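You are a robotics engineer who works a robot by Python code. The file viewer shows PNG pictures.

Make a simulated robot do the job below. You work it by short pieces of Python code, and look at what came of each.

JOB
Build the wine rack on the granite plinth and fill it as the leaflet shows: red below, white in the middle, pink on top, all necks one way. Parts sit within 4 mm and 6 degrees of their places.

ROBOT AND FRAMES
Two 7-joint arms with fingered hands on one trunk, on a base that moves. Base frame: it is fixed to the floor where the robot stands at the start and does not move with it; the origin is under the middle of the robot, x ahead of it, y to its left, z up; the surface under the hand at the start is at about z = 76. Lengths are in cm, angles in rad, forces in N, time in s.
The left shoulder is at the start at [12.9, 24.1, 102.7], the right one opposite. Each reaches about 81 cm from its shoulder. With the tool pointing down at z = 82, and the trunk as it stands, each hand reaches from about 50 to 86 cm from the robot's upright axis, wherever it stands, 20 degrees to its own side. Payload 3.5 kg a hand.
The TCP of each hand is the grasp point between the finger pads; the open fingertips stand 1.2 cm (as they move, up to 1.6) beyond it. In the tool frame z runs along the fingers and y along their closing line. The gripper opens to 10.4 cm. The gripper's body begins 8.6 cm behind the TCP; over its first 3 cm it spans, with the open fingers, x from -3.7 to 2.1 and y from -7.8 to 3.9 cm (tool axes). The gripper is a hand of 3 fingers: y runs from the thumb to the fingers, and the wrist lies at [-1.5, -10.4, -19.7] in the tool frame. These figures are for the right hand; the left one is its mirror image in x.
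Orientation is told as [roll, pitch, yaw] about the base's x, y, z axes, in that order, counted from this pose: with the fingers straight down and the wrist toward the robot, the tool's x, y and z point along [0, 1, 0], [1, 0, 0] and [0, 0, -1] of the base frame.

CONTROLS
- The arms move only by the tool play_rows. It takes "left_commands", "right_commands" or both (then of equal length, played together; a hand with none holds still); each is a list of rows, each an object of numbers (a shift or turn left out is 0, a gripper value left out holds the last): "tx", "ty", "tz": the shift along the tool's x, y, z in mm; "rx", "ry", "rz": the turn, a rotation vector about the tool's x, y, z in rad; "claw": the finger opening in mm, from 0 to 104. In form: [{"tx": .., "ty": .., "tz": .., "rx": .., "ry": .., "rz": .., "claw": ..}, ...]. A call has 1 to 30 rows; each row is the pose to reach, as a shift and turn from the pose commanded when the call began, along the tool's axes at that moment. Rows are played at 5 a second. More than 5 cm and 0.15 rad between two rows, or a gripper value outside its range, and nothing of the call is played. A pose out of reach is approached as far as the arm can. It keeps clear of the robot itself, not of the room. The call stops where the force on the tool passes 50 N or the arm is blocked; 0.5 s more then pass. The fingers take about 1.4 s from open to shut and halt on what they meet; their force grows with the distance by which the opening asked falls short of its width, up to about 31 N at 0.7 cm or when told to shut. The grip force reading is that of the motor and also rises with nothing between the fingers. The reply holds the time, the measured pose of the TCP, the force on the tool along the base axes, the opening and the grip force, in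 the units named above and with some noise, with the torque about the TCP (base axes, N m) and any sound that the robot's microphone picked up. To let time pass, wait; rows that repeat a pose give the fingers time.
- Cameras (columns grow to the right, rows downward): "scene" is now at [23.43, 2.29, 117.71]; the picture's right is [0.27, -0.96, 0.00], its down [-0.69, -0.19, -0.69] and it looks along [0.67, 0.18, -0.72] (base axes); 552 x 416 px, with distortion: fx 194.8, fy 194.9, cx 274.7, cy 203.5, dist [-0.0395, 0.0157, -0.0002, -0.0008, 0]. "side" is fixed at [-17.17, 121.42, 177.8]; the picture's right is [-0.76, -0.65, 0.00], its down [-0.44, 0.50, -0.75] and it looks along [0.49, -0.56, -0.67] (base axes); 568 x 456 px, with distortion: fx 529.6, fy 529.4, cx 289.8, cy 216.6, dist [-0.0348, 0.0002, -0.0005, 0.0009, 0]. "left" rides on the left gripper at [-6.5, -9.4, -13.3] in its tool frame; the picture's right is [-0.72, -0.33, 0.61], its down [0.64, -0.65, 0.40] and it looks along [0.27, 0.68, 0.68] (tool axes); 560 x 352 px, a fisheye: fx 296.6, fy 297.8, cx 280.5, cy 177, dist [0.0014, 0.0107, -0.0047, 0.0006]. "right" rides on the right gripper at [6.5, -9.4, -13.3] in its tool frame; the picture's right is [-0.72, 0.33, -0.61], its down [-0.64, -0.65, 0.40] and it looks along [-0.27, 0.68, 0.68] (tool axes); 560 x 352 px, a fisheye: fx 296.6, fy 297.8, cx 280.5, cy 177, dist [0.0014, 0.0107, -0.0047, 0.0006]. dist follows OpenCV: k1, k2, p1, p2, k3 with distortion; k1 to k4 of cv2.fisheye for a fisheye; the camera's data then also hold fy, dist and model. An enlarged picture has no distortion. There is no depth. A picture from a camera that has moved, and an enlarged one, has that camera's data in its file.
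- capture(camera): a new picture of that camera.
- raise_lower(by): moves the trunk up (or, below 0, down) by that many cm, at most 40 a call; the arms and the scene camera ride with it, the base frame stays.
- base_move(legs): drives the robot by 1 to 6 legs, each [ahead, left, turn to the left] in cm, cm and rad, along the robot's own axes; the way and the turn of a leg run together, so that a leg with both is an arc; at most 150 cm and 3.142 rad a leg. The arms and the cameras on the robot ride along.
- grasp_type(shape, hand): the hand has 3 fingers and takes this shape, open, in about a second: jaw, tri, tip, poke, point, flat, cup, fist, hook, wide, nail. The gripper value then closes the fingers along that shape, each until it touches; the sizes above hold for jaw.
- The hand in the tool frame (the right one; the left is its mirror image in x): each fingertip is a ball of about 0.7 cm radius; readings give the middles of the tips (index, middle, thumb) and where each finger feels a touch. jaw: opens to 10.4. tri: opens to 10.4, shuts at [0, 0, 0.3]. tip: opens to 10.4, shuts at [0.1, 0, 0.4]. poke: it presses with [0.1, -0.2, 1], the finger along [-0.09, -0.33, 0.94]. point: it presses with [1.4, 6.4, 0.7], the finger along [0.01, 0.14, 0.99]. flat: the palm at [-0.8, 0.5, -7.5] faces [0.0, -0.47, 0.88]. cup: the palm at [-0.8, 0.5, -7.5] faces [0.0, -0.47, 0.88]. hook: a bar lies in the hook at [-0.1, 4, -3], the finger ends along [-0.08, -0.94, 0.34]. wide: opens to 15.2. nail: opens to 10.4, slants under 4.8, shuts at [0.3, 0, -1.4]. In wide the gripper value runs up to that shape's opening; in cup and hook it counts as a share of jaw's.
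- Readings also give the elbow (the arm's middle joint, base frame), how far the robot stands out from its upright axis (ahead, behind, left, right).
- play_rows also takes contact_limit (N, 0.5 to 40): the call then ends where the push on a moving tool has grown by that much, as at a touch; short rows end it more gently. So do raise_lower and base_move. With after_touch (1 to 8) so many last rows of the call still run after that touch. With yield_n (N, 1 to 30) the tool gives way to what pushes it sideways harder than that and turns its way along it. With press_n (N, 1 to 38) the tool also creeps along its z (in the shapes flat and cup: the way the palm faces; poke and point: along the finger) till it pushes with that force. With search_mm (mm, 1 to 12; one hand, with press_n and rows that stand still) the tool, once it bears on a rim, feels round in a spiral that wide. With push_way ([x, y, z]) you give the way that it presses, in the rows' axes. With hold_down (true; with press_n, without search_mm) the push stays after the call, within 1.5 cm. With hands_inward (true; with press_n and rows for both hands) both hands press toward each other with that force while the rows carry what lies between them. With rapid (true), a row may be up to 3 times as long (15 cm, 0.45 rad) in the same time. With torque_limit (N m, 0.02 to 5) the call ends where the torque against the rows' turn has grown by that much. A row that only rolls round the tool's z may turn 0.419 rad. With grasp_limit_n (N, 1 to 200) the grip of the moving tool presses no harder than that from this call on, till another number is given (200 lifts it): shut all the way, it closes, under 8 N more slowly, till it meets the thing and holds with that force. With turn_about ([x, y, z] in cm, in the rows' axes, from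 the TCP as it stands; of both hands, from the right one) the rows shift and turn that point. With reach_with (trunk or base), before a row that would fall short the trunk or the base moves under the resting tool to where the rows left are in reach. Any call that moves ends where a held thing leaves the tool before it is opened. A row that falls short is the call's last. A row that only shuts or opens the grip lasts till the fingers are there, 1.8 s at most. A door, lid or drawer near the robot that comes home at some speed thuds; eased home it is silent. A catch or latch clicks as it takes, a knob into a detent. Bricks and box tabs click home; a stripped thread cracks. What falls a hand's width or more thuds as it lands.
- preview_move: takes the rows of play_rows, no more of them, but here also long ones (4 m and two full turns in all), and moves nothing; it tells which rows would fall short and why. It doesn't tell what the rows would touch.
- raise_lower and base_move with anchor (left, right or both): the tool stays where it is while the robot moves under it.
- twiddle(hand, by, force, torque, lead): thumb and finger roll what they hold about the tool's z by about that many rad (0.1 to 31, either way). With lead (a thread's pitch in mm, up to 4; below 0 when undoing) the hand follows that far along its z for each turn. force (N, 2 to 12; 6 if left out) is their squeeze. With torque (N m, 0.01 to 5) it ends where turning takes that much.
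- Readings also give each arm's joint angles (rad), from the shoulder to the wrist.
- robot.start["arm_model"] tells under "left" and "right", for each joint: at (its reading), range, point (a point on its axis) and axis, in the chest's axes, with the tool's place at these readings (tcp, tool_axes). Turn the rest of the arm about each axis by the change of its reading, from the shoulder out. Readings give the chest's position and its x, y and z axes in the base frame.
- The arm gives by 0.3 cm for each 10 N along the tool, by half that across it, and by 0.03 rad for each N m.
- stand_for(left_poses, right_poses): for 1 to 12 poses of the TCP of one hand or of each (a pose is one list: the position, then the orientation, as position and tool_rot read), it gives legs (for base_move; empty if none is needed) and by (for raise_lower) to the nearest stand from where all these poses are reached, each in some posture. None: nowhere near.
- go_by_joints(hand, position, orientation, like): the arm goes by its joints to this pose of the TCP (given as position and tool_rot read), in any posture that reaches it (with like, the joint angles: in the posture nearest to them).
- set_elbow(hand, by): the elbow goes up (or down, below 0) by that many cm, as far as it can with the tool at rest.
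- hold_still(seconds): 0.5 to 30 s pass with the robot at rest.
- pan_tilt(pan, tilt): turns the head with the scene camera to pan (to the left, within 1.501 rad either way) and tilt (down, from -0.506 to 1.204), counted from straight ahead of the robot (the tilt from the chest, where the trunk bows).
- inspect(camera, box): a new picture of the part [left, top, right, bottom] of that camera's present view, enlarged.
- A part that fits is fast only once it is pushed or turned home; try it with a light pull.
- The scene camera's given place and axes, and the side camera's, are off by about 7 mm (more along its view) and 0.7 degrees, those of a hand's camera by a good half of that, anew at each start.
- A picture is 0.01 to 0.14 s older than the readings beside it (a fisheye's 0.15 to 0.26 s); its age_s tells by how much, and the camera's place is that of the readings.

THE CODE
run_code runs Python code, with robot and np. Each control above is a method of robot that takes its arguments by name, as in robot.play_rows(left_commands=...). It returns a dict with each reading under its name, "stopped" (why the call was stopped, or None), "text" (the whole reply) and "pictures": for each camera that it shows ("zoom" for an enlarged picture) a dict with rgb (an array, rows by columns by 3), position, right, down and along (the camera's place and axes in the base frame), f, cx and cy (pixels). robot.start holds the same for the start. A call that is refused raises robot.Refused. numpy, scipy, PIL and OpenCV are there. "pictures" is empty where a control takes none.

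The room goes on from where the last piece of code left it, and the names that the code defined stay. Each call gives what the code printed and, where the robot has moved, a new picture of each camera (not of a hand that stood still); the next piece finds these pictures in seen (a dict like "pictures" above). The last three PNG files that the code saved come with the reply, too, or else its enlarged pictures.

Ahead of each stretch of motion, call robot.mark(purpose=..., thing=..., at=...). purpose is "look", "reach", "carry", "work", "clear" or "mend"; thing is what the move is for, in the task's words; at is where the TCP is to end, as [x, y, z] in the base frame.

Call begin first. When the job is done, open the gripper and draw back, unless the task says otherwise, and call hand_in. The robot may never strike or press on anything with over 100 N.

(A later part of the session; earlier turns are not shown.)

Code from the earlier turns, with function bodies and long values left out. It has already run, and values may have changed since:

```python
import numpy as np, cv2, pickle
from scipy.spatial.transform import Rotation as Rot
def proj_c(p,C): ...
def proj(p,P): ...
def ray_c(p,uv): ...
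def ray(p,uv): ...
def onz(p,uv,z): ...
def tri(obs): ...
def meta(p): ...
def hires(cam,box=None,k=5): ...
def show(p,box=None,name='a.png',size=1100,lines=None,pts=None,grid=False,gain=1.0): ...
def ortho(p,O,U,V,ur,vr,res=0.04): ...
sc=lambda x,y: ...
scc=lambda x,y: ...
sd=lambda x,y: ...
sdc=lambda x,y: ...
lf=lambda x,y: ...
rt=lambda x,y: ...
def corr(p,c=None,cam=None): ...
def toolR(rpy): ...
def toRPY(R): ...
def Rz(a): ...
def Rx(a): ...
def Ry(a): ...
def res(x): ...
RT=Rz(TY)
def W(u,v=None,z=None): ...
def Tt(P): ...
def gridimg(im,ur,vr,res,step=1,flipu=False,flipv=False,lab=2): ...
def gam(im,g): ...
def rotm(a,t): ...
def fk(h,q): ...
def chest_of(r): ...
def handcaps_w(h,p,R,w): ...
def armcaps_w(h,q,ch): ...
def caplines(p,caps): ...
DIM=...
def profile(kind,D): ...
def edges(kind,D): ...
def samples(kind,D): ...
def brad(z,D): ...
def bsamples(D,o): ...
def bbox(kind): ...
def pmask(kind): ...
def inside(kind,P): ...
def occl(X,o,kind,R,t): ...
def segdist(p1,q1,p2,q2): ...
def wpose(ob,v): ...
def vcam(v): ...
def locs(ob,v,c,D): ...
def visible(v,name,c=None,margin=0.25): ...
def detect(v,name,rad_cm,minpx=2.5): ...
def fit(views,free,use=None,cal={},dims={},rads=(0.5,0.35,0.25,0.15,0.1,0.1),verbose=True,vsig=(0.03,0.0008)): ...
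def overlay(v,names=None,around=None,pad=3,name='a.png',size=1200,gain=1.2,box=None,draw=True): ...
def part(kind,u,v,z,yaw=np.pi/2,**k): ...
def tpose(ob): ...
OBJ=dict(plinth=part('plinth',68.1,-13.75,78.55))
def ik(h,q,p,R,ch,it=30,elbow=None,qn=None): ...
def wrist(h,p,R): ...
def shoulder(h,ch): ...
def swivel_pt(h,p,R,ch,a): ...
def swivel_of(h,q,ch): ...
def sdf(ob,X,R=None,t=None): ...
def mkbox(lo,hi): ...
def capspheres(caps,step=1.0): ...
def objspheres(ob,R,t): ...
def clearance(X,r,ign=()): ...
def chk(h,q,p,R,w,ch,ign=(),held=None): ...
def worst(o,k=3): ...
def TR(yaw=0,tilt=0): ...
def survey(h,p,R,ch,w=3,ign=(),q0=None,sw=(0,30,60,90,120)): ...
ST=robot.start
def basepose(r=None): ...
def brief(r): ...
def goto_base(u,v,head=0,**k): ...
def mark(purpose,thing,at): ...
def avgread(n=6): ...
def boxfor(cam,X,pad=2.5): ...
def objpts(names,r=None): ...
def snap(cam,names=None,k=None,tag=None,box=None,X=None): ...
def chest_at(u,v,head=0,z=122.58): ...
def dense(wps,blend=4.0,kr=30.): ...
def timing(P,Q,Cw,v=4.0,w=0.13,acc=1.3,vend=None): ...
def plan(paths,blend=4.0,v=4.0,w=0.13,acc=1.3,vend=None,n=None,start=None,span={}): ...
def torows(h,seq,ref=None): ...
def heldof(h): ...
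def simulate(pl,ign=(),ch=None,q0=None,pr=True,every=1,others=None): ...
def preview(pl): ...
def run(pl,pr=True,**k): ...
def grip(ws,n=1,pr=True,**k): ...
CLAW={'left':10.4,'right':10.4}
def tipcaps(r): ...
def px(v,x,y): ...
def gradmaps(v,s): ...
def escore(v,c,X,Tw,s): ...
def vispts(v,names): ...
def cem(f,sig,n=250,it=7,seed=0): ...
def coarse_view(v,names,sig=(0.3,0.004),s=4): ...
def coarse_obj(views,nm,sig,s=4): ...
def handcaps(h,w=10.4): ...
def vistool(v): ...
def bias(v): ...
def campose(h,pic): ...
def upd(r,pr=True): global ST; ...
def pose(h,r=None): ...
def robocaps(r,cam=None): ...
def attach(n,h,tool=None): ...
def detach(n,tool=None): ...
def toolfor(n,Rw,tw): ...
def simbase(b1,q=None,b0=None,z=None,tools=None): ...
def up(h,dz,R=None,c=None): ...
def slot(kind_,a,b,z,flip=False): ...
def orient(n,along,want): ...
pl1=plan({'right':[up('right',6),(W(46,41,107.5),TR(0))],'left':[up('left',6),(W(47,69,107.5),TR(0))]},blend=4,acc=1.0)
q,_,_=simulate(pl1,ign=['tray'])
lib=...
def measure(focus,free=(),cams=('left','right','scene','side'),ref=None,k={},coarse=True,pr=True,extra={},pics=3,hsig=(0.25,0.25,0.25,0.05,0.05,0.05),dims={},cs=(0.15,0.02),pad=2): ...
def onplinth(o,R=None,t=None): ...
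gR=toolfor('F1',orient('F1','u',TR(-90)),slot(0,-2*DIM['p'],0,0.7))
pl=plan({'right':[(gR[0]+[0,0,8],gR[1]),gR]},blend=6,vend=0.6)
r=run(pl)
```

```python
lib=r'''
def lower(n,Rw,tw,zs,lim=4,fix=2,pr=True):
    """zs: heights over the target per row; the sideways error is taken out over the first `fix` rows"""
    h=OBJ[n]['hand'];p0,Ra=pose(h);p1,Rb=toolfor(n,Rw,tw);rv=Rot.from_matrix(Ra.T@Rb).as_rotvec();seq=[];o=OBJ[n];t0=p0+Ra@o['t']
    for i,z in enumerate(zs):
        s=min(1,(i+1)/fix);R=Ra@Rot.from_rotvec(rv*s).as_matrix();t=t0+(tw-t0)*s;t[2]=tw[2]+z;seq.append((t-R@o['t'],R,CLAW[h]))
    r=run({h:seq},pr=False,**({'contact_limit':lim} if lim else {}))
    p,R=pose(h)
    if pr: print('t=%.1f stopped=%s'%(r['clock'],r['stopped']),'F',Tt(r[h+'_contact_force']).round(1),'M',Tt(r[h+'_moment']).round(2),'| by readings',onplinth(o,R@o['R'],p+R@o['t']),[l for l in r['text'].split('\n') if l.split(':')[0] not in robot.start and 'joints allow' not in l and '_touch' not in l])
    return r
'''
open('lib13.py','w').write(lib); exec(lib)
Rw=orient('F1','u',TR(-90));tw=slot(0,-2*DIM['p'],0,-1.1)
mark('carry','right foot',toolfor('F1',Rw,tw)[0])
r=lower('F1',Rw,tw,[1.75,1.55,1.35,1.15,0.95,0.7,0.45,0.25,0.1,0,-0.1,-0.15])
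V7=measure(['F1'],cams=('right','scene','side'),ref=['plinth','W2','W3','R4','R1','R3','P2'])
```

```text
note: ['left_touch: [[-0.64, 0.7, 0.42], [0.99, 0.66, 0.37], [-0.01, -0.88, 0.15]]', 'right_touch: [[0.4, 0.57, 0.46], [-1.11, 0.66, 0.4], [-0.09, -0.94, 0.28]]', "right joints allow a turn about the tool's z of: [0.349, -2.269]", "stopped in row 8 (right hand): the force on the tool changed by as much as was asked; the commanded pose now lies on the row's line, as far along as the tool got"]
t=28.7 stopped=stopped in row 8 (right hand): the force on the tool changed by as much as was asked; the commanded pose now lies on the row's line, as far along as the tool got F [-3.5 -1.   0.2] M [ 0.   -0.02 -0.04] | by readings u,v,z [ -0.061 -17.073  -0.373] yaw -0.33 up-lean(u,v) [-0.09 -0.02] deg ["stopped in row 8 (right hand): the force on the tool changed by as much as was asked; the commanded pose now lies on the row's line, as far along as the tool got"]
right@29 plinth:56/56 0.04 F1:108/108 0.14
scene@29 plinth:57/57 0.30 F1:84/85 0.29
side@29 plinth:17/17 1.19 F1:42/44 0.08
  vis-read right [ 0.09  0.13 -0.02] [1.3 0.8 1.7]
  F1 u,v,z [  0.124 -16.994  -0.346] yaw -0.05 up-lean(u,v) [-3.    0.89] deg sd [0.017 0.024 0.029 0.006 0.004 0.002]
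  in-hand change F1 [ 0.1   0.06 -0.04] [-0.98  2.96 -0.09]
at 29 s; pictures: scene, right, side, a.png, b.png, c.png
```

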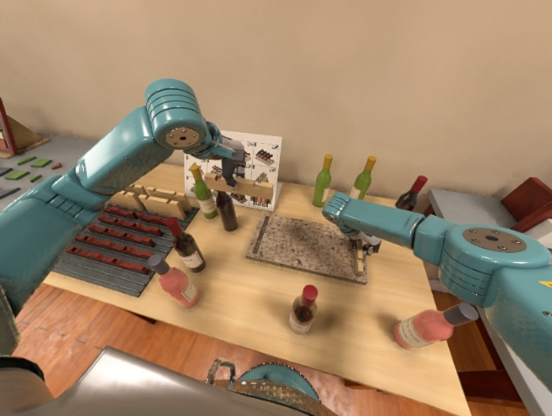

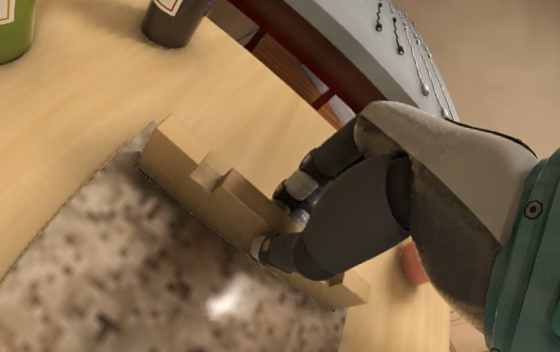

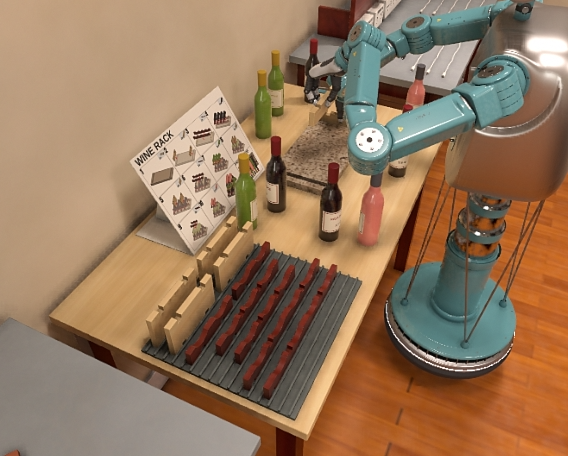

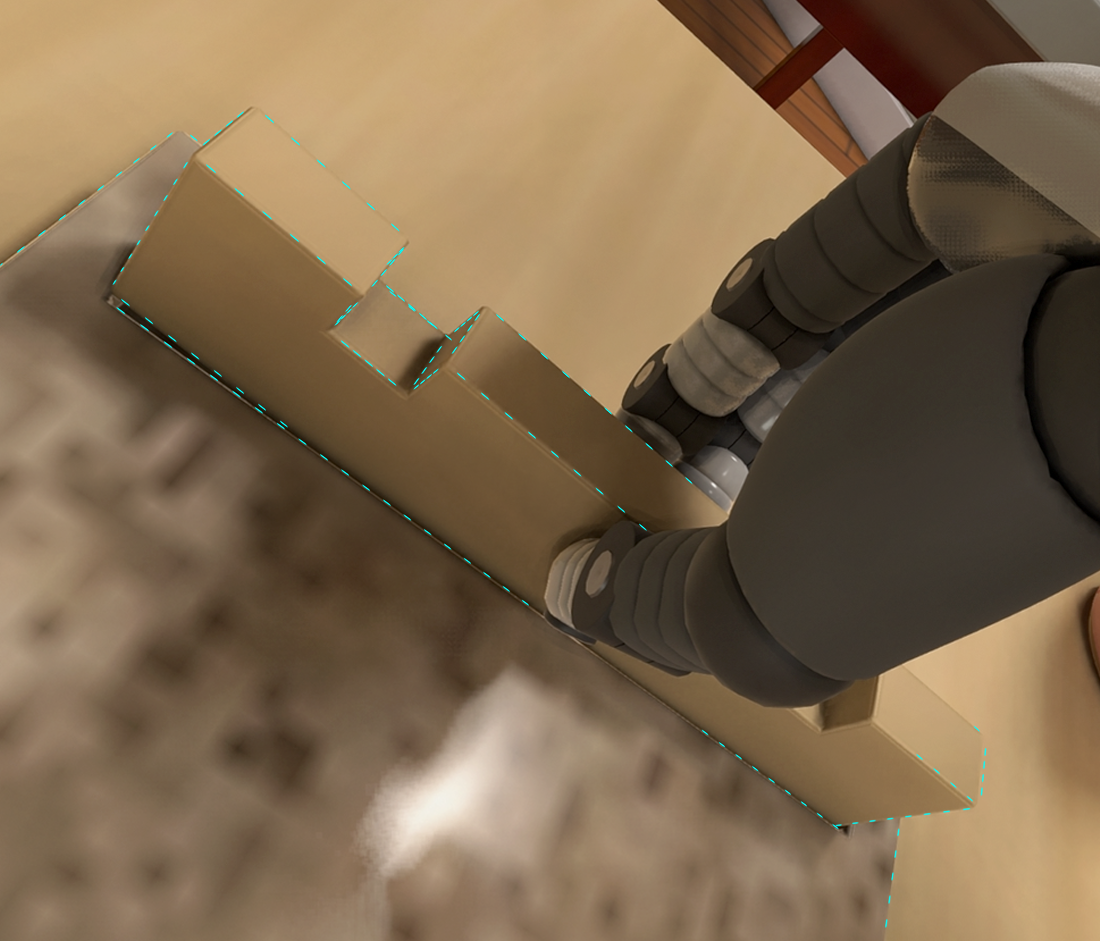

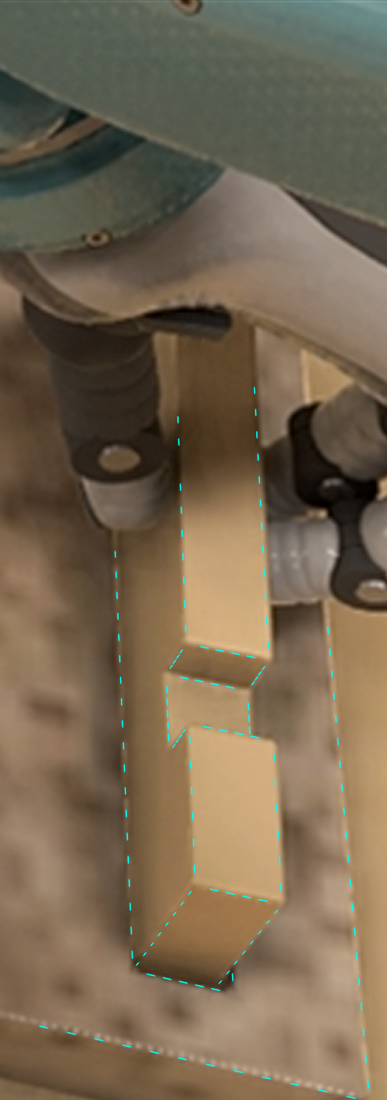

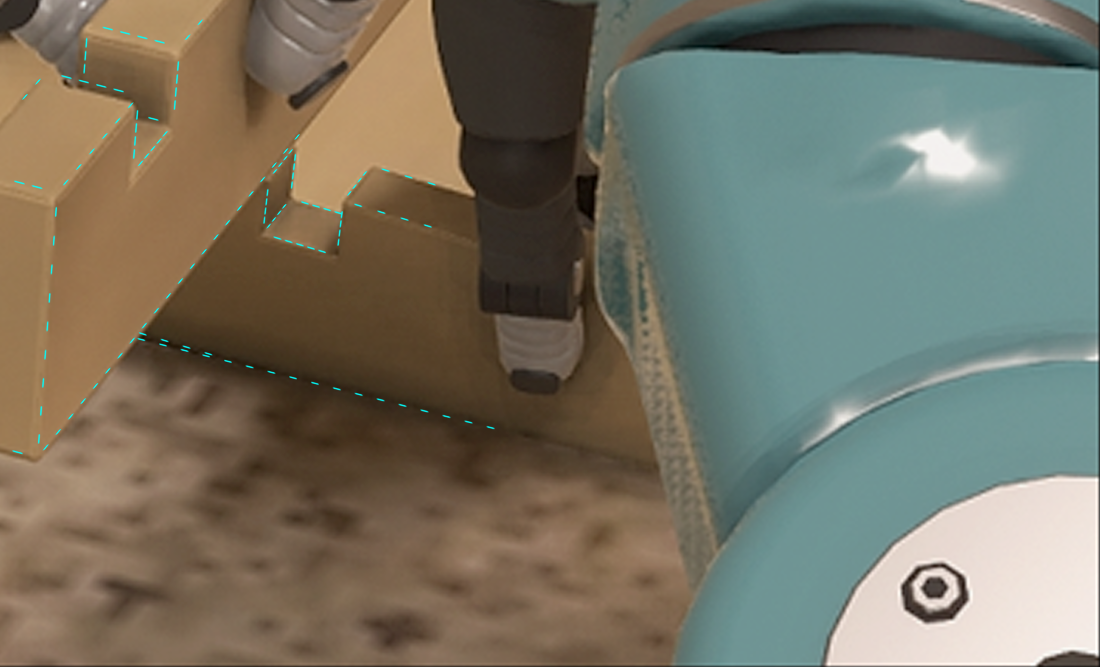

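```python
lib=r'''
def nudge(h,steps,lim=4,**k):
    p,R=pose(h);seq=[(p+W(np.array(s[:3],float)),(RT@Rot.from_rotvec(np.radians(s[3:6])).as_matrix()@RT.T@R if len(s)>3 else R),CLAW[h]) for s in steps]
    r=run({h:seq},pr=False,**({'contact_limit':lim} if lim else {}),**k);p2,R2=pose(h)
    print('t=%.1f stopped=%s'%(r['clock'],r['stopped']),'F',Tt(r[h+'_contact_force']).round(1),'M',Tt(r[h+'_moment']).round(2),'moved',Tt(p2-p).round(2));return r
_run=run
def run(pl,pr=True,**k):
    import io,contextlib
    b=io.StringIO()
    with contextlib.redirect_stdout(b): r=_run(pl,pr,**k)
    s='\n'.join(l for l in b.getvalue().split('\n') if l and not l.startswith('   note:'))
    if s: print(s)
    ex=[l for l in r['text'].split('\n') if l.split(':')[0] not in robot.start and 'joints allow' not in l and '_touch' not in l and not l.startswith('stopped in')]
    if ex: print('   note:',ex)
    return r
'''
open('lib14.py','w').write(lib); exec(lib)
mark('mend','right foot',pose('right')[0]-[0,0,0.75])
r=nudge('right',[(-0.13,0,0.03),(-0.14,0,-0.08),(-0.14,0,-0.22),(-0.12,0,-0.38),(-0.09,0,-0.52),(-0.07,0,-0.64),(-0.06,0,-0.74),(-0.06,0,-0.82)],lim=7)
V7=measure(['F1'],cams=('right','scene','side'),ref=['plinth','W2','W3','R4','R1','R3','P2'],cs=(0.15,0.03))
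```

```text
t=30.5 stopped=stopped in row 6 (right hand): the force on the tool changed by as much as was asked; the commanded pose now lies on the row's line, as far along as the tool got F [-1.5 -0.9  1.7] M [-0.   -0.04 -0.01] moved [-0.21 -0.13 -0.29]
right@30 plinth:54/54 0.07 F1:99/99 0.13
scene@30 plinth:58/58 0.30 F1:83/84 0.27
side@30 plinth:13/16 1.51 F1:40/40 0.11
  vis-read right [0.12 0.13 0.08] [0.7 0.5 1.4]
  F1 u,v,z [  0.093 -16.977  -0.538] yaw 0.07 up-lean(u,v) [-3.82  0.52] deg sd [0.019 0.031 0.029 0.008 0.004 0.003]
  in-hand change F1 [ 0.06 -0.02 -0.01] [ 0.34  0.76 -0.08]
at 30 s; pictures: scene, side, a.png, b.png, c.png
```

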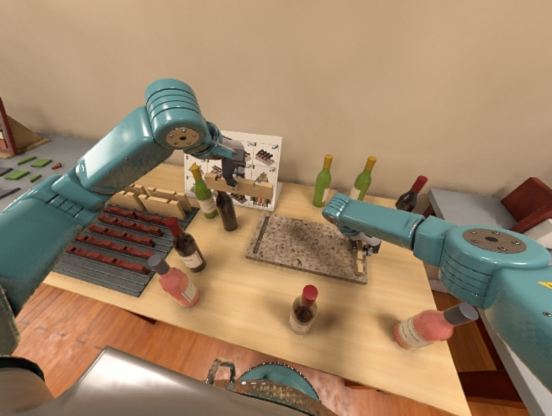

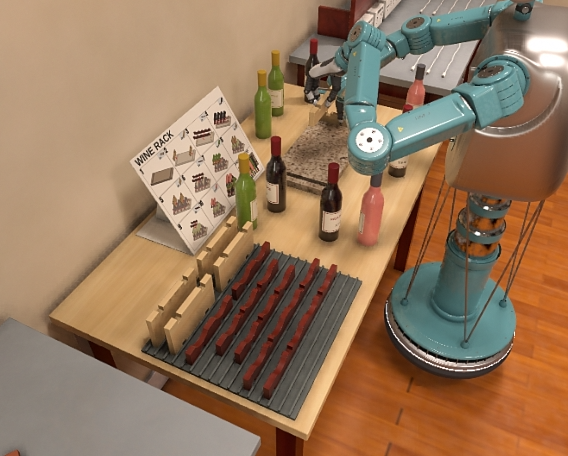

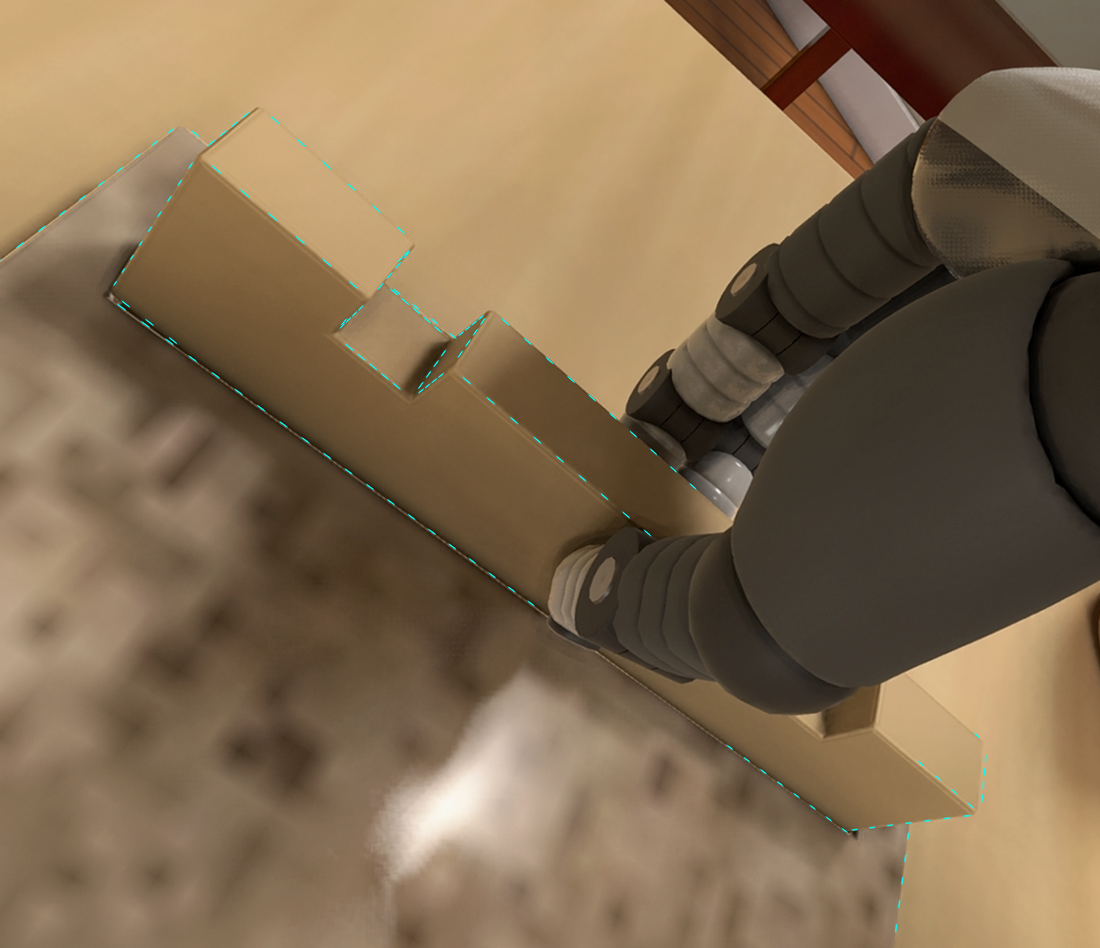

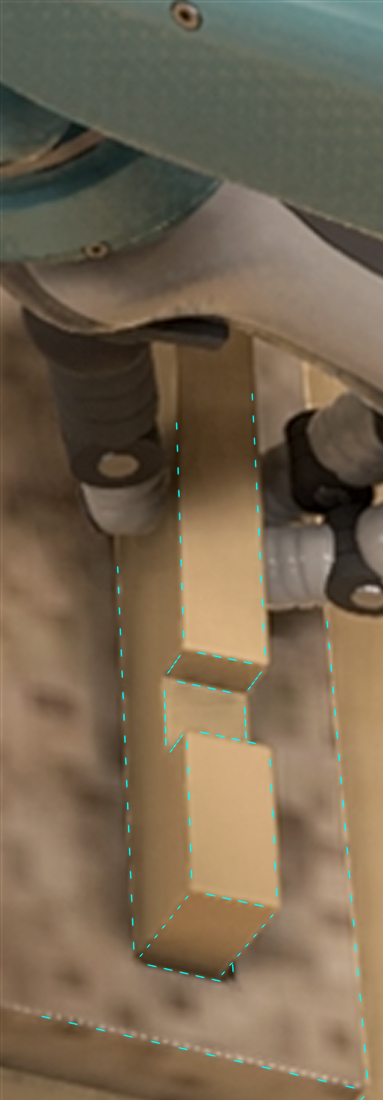

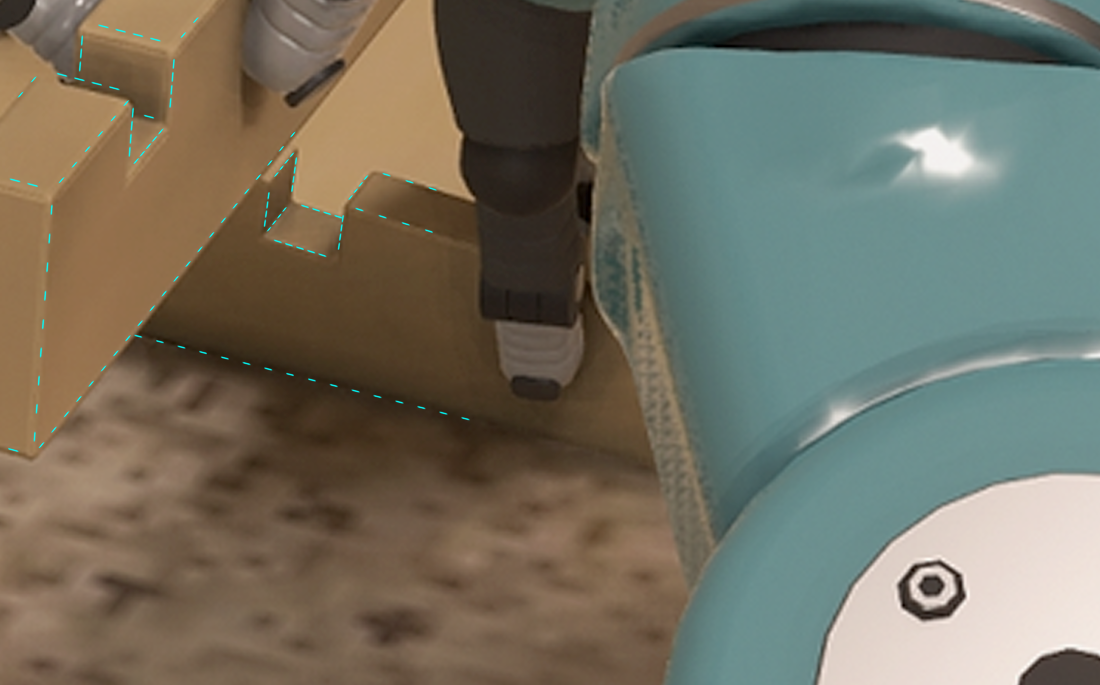

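```python
mark('mend','right foot',pose('right')[0]-[0,0,0.6])
r=nudge('right',[(-0.1,0,0.15,0,0,0),(-0.19,0,0.14,0,0,0),(-0.17,0,0.05,0,0.7,0),(-0.12,0,-0.08,0,1.5,0),(-0.06,0,-0.22,0,2.2,0),(0,0,-0.36,0,2.9,0),(0.05,0,-0.48,0,3.4,0),(0.07,0,-0.58,0,3.6,0),(0.07,0,-0.64,0,3.6,0)],lim=9)
V7=measure(['F1'],cams=('right','scene','side'),ref=['plinth','W2','W3','R4','R1','R3','P2'],cs=(0.15,0.03))
```

```text
t=32.4 stopped=None F [-1.6  0.2  2.1] M [ 0.   -0.03 -0.01] moved [-0.02 -0.16 -0.6 ]
right@32 plinth:56/56 0.04 F1:94/97 0.15
scene@32 plinth:47/51 0.36 F1:83/85 0.35
side@32 plinth:12/16 1.49 F1:42/43 0.11
  vis-read right [0.07 0.1  0.04] [ 0.3 -0.2 -0.1]
  F1 u,v,z [ -0.062 -17.07   -1.124] yaw 0.05 up-lean(u,v) [0.18 1.25] deg sd [0.019 0.039 0.03  0.009 0.004 0.003]
  in-hand change F1 [ 0.    0.02 -0.  ] [-0.57 -0.39  0.11]
at 32 s; pictures: scene, right, side, a.png, b.png, c.png
```

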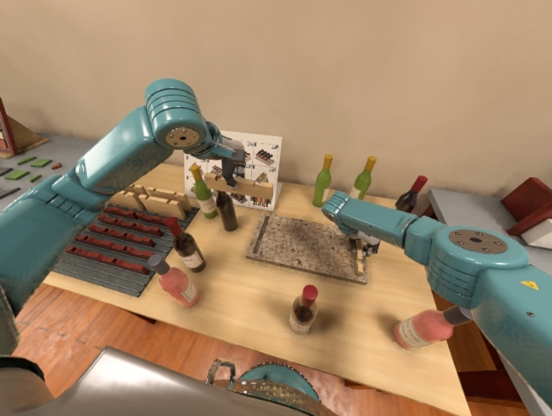

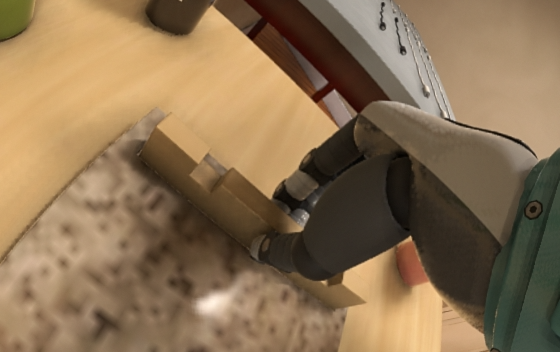

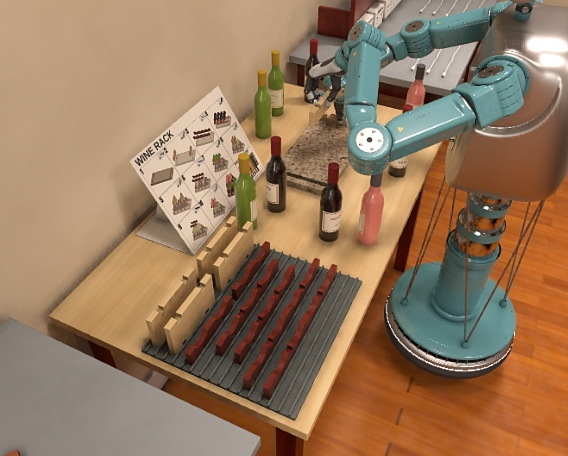

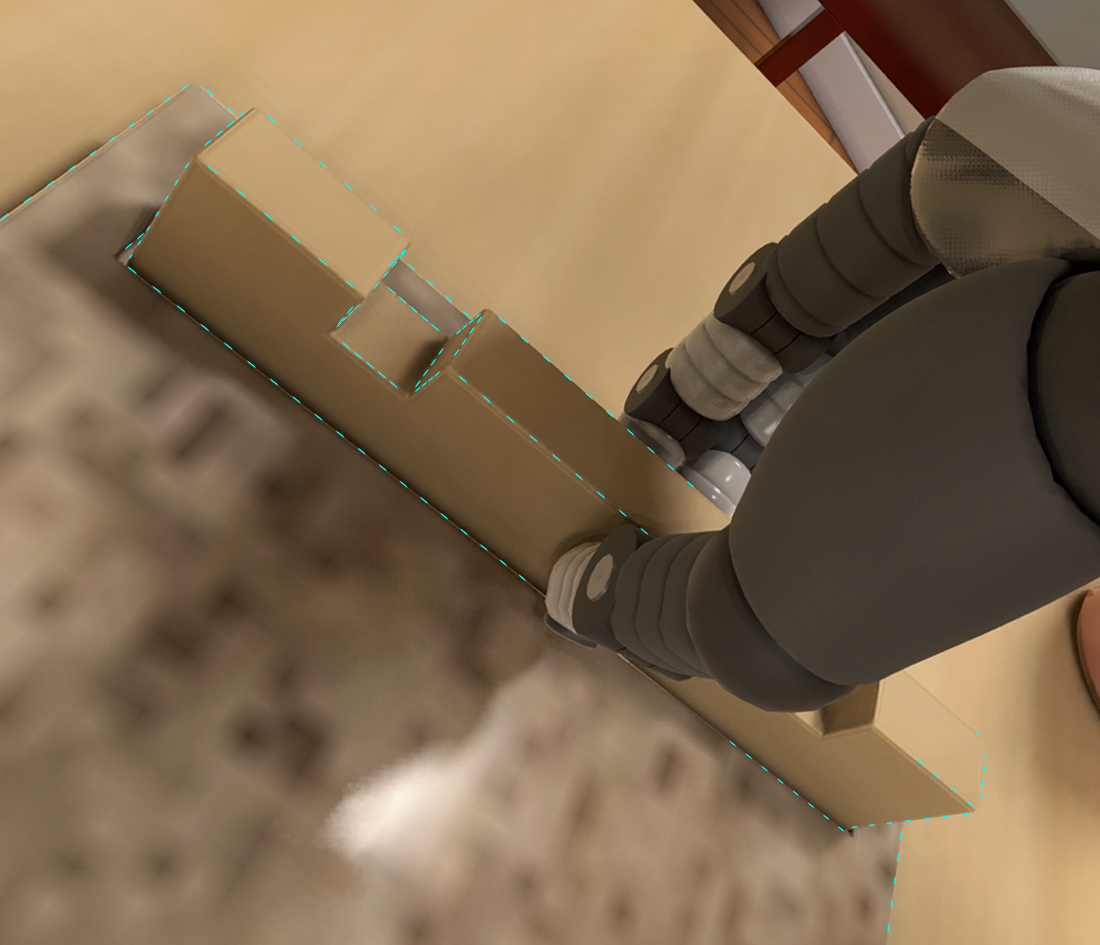

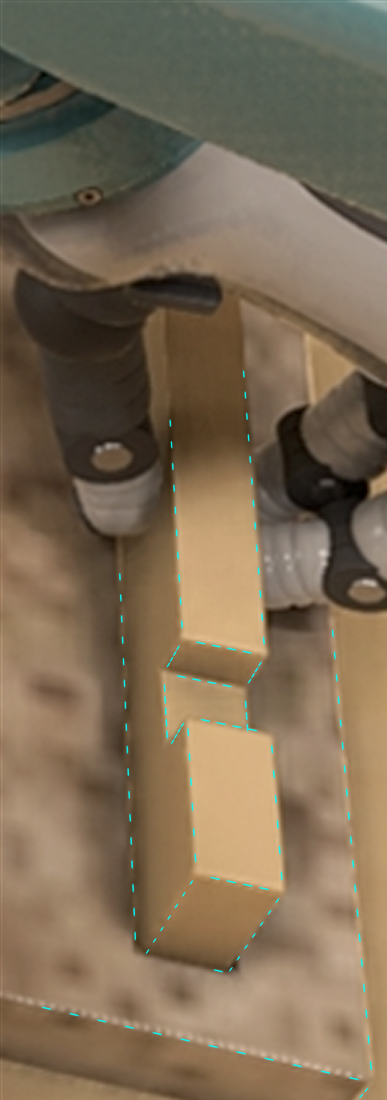

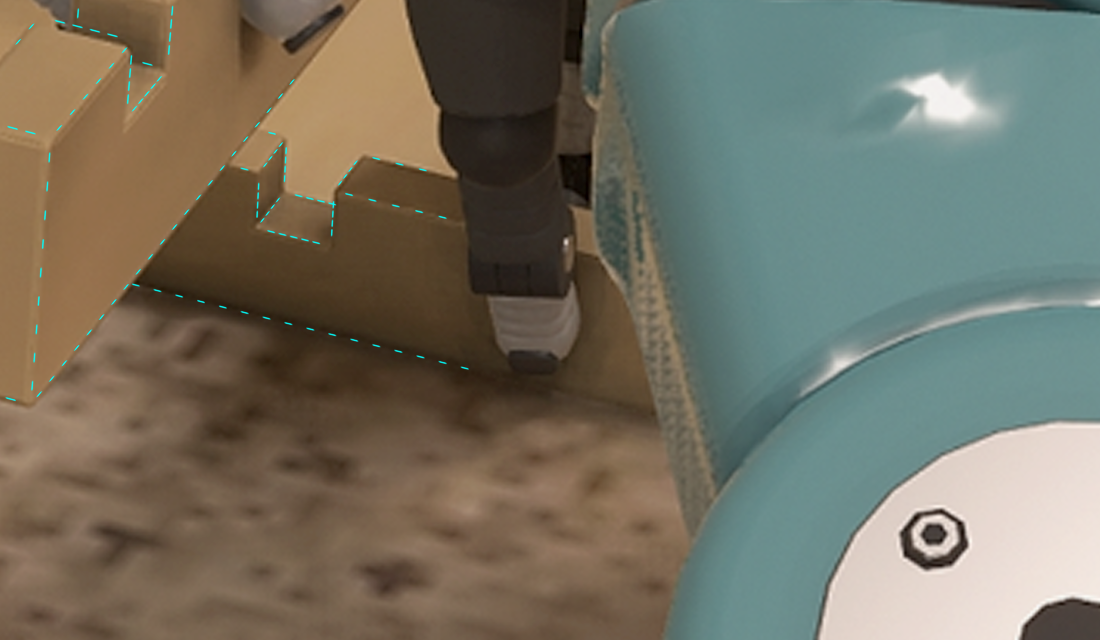

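```python
def tiltv(deg): return RT@Ry(np.radians(deg))@RT.T
def tiltu(deg): return RT@Rx(np.radians(deg))@RT.T
DIM['gd']=1.12
detach('F1')
mark('clear','right foot',W(60,-22,107.5))
grip({'right':2.6},pr=False)
Rw=orient('F2','u',TR(90));gL=toolfor('F2',tiltv(-2.5)@Rw,slot(0,2*DIM['p'],0.22,0.95))
pl=plan({'right':[up('right',7),(W(60,-24,107.5),TR(0))],'left':[(gL[0]+[0,0,8],gL[1]),gL]},blend=6,vend=0.4,span={'right':(0,0.85),'left':(0.1,1)})
q,mn,er=simulate(pl,ign=['F1'])
if min(d for d,i in mn.values())>0.3:
    mark('carry','left foot',toolfor('F2',Rw,slot(0,2*DIM['p'],0,-1.12))[0])
    r=run(pl)
    V8=measure(['F2','plinth'],free=['F1'],cams=('left','right','scene','side'),ref=['plinth','W2','W3','R4','R1','R2','R3','W1','P1'],extra={'F1':[.1,.1,.05,.01,.01,.01]})
```

```text
rows 23 | l.load-plinth 0.6@22, r.th3-plinth 1.6@0, l.th3-plinth 2.7@22, l.load-table 2.7@22, l-r 3.5@9, r.th3-table 3.7@0, l.th3-table 4.8@22, l.elbow-P1 5.9@22, l.load-leaflet 5.9@22
   right ikerr 0.01 end [ 1.92  0.6  -1.66  2.14  1.11 -1.48  1.56] sw 98 margin [1.04 0.44 0.74 0.38 1.75 0.17 0.5 ] maxstep 0.18
   left ikerr 0.01 end [ 1.22  0.2  -1.51  1.1   0.77 -1.82  2.52] sw 78 margin [1.59 0.6  1.05 0.31 1.99 0.   0.48] maxstep 0.17
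t=39.0 stopped=None base [ 13.795 -13.831  -0.009] chest [ 17.708 -14.082 122.58 ]
  left [67.63  2.77 82.02] [-3.   0.7 89.2] w 1.03 gf 19.7 F [-0.9 -0.1 -1.1] sw 88 el [ 48.  13. 111.] [ 1.31  0.19 -1.68  1.09  0.93 -1.75  2.58]
  right [ 60.01 -24.   107.43] [-0.  -0.  -0.3] w 2.4 gf 0.0 F [ 0.1 -0.   0.3] sw 98 el [ 45. -53. 128.] [ 1.92  0.6  -1.66  2.13  1.11 -1.48  1.57]
   miss right [ 0.01  0.   -0.07] [-0.1 -0.4 -4.5]
   miss left [-0.04 -0.08 -0.14] [ 3.7  2.5 -5.4]
left@39 plinth:76/76 0.04 F2:130/132 0.12 R1:45/46 0.27
right@39 plinth:252/268 0.30 F1:148/153 0.33 F2:95/95 0.23 W2:68/76 0.32 R3:42/42 0.34
scene@39 plinth:266/273 0.29 F1:149/151 0.35 F2:104/106 0.29 R3:16/16 0.22
side@39 plinth:141/146 0.15 F2:129/137 0.11 W2:23/23 0.70 R1:130/134 0.28 R2:79/83 0.32 P1:35/35 0.18
  vis-read left [ 0.26 -0.16  0.09] [-0.8 -2.1  2.8]
  vis-read right [ 0.06 -0.02  0.07] [-0.5 -3.4  0.6]
  F1 u,v,z [ -0.151 -17.097  -1.02 ] yaw -0.16 up-lean(u,v) [0.41 2.35] deg sd [0.036 0.03  0.042 0.007 0.005 0.002]
  F2 u,v,z [ 0.501 16.752  0.814] yaw -0.04 up-lean(u,v) [-2.31  1.4 ] deg sd [0.01  0.012 0.015 0.003 0.002 0.001]
  in-hand change F2 [-0.05 -0.04  0.1 ] [ 1.55  0.14 -0.13]
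at 39 s; pictures: scene, right, left, side, a.png, b.png, c.png
```

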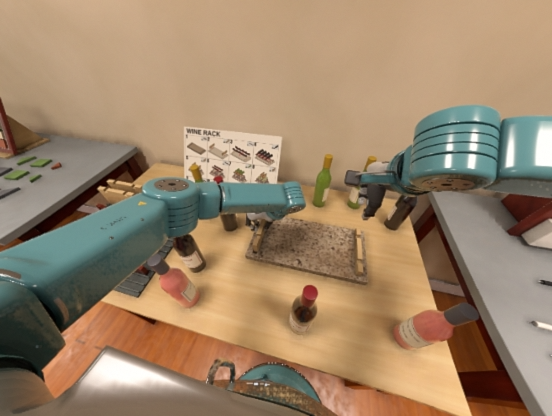

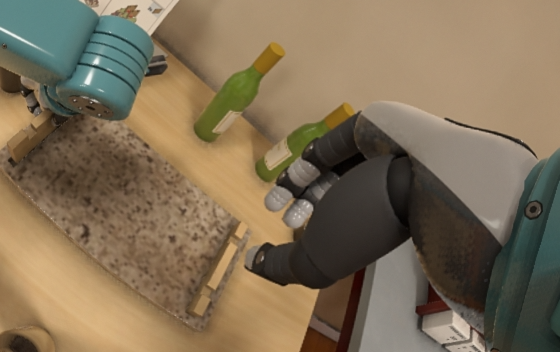

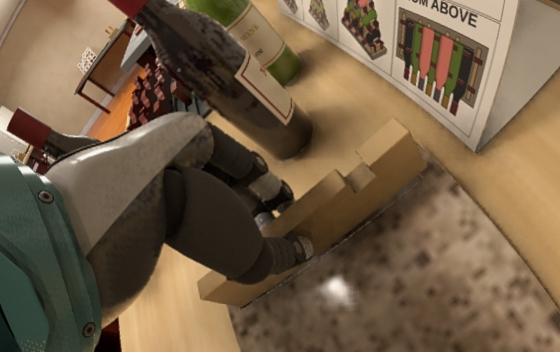

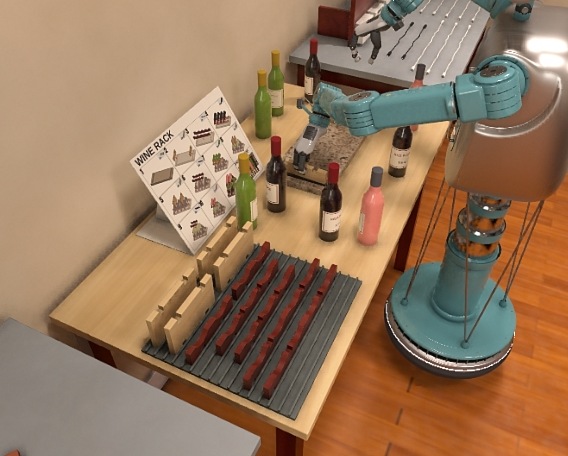

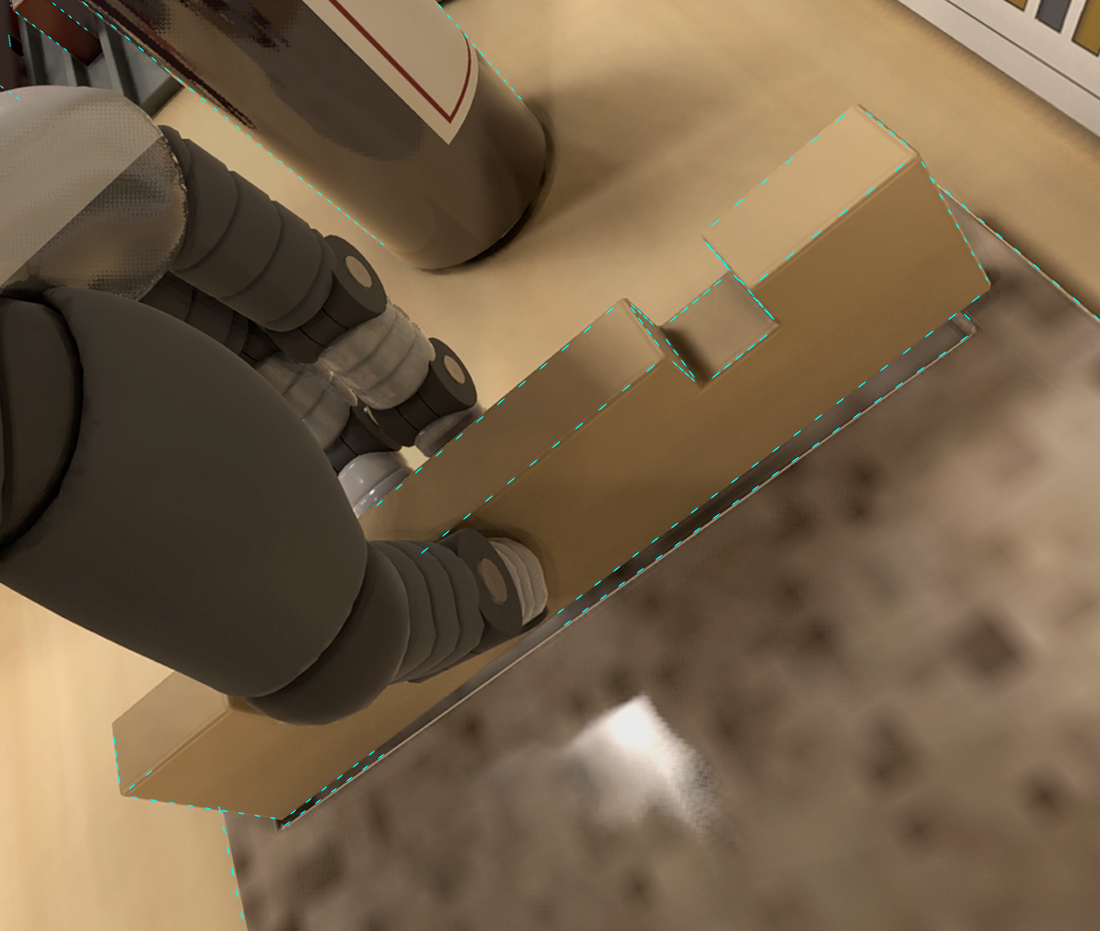

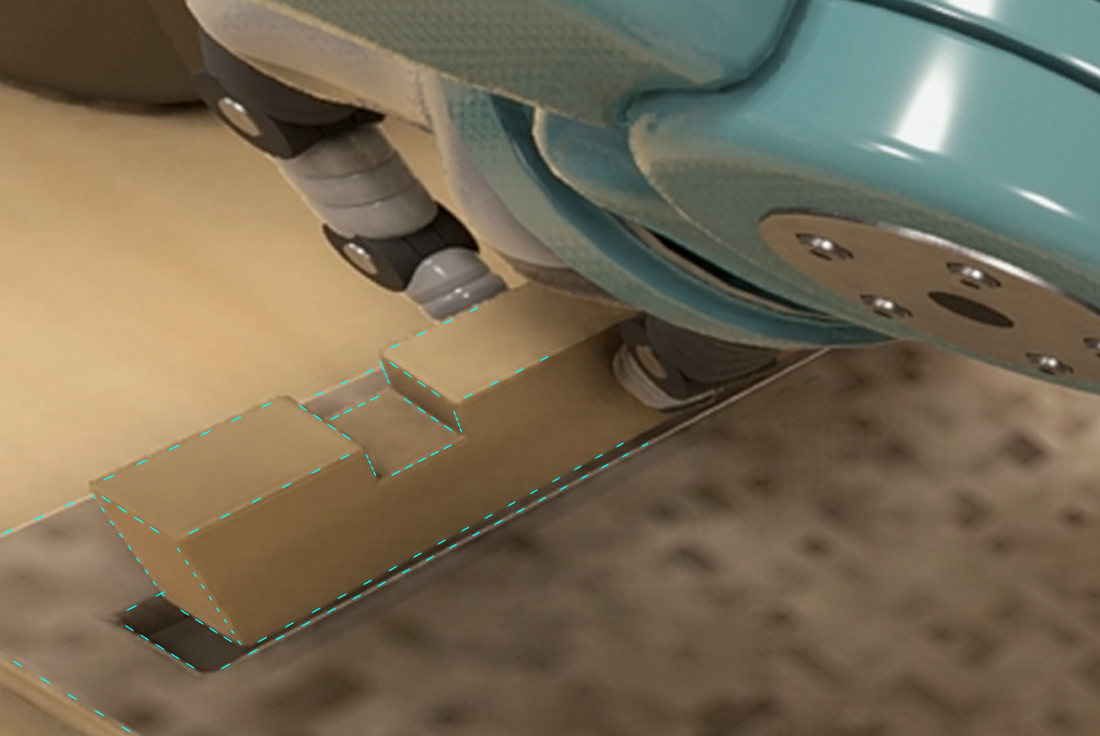

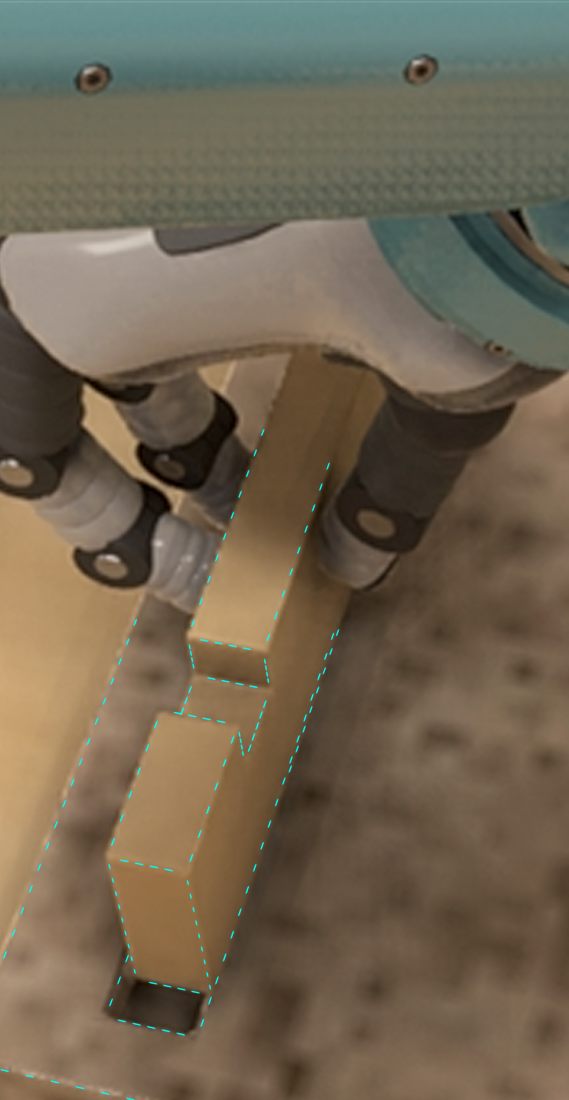

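```python
lib=r'''
def guide(n,Rw,tw,steps,lim=6,fix=2):
    """steps: (du,dv,dz,tilt about v,tilt about u) of the part from its seat"""
    o=OBJ[n];h=o['hand'];p0,Ra=pose(h);seq=[];A=OBJ['plinth']['R']@Rz(-np.pi/2)
    T=[(A@Ry(np.radians(s[3] if len(s)>3 else 0))@Rx(np.radians(s[4] if len(s)>4 else 0))@A.T@Rw,tw+A@np.array(s[:3],float)) for s in steps]
    e=p0+Ra@o['t']-T[0][1];e[2]=0;er=Rot.from_matrix(Ra@o['R']@T[0][0].T).as_rotvec()
    for i,(R,t) in enumerate(T):
        f=max(0,1-(i+1)/fix);p,Rt=toolfor(n,Rot.from_rotvec(er*f).as_matrix()@R,t+e*f);seq.append((p,Rt,CLAW[h]))
    r=run({h:seq},pr=False,**({'contact_limit':lim} if lim else {}));p,R=pose(h)
    print('t=%.1f stopped=%s'%(r['clock'],(r['stopped'] or '')[:60]),'F',Tt(r[h+'_contact_force']).round(1),'M',Tt(r[h+'_moment']).round(2),'| by readings',onplinth(o,R@o['R'],p+R@o['t']));return r
def upright(n,z=None):
    o=OBJ[n];o['R']=Rz(np.arctan2(o['R'][1,0],o['R'][0,0]))
    if z is not None: o['t']=np.r_[o['t'][:2],OBJ['plinth']['t'][2]+z]
'''
open('lib15.py','w').write(lib); exec(lib);exec("def tiltv(deg): return RT@Ry(np.radians(deg))@RT.T")
upright('F1',-1.12)
tw=slot(0,2*DIM['p'],0,0)
mark('carry','left foot',toolfor('F2',Rw,tw-[0,0,1.12])[0])
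r=guide('F2',Rw,tw,[(0.3,0,0.7,-2.5),(0.28,0,0.55,-2.5),(0.28,0,0.35,-2.5),(0.26,0,0.15,-2.5),(0.2,0,-0.03,-2.5),(0.03,0,-0.1,-2.5),(-0.13,0,-0.12,-2.5),(-0.16,0,-0.2,-2),(-0.15,0,-0.35,-1.3),(-0.09,0,-0.55,-0.6),(-0.03,0,-0.8),(0,0,-1.0),(0,0,-1.12),(0,0,-1.18)],lim=7)
V9=measure(['F2','plinth'],free=['F1'],cams=('left','right','scene','side'),ref=['plinth','W2','W3','R4','R1','R2','R3','W1','P1'],extra={'F1':[.1,.1,.01,.001,.001,.01]},cs=(0.1,0.015))
```

```text
t=42.0 stopped= F [0.1 2.3 1.7] M [ 0.03  0.   -0.02] | by readings u,v,z [-0.227 17.244 -1.105] yaw 0.14 up-lean(u,v) [0.18 0.08] deg
left@42 plinth:74/74 0.08 F2:99/100 0.11 R1:35/35 0.28
right@42 plinth:246/260 0.17 F1:147/153 0.34 F2:71/72 0.25 W2:63/71 0.18 R3:43/43 0.35
scene@42 plinth:259/265 0.25 F1:149/151 0.37 F2:79/82 0.38 R3:17/17 0.12
side@42 plinth:140/142 0.21 F2:73/79 0.28 W2:23/23 0.65 R1:130/134 0.27 R2:79/83 0.31 P1:35/35 0.21
  vis-read left [ 0.18 -0.26 -0.11] [-3.  -0.4 -1.3]
  vis-read right [ 0.08 -0.06  0.11] [ 0.3 -2.6  0.1]
  F1 u,v,z [ -0.167 -17.071  -1.048] yaw -0.26 up-lean(u,v) [0.81 1.95] deg sd [0.018 0.013 0.01  0.001 0.001 0.002]
  F2 u,v,z [-0.074 17.02  -1.127] yaw 0.03 up-lean(u,v) [ 0.   -0.95] deg sd [0.016 0.032 0.02  0.008 0.004 0.002]
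  in-hand change F2 [ 0.03  0.05 -0.09] [-1.2  -0.14  0.05]
at 42 s; pictures: scene, left, side, a.png, b.png, c.png
```

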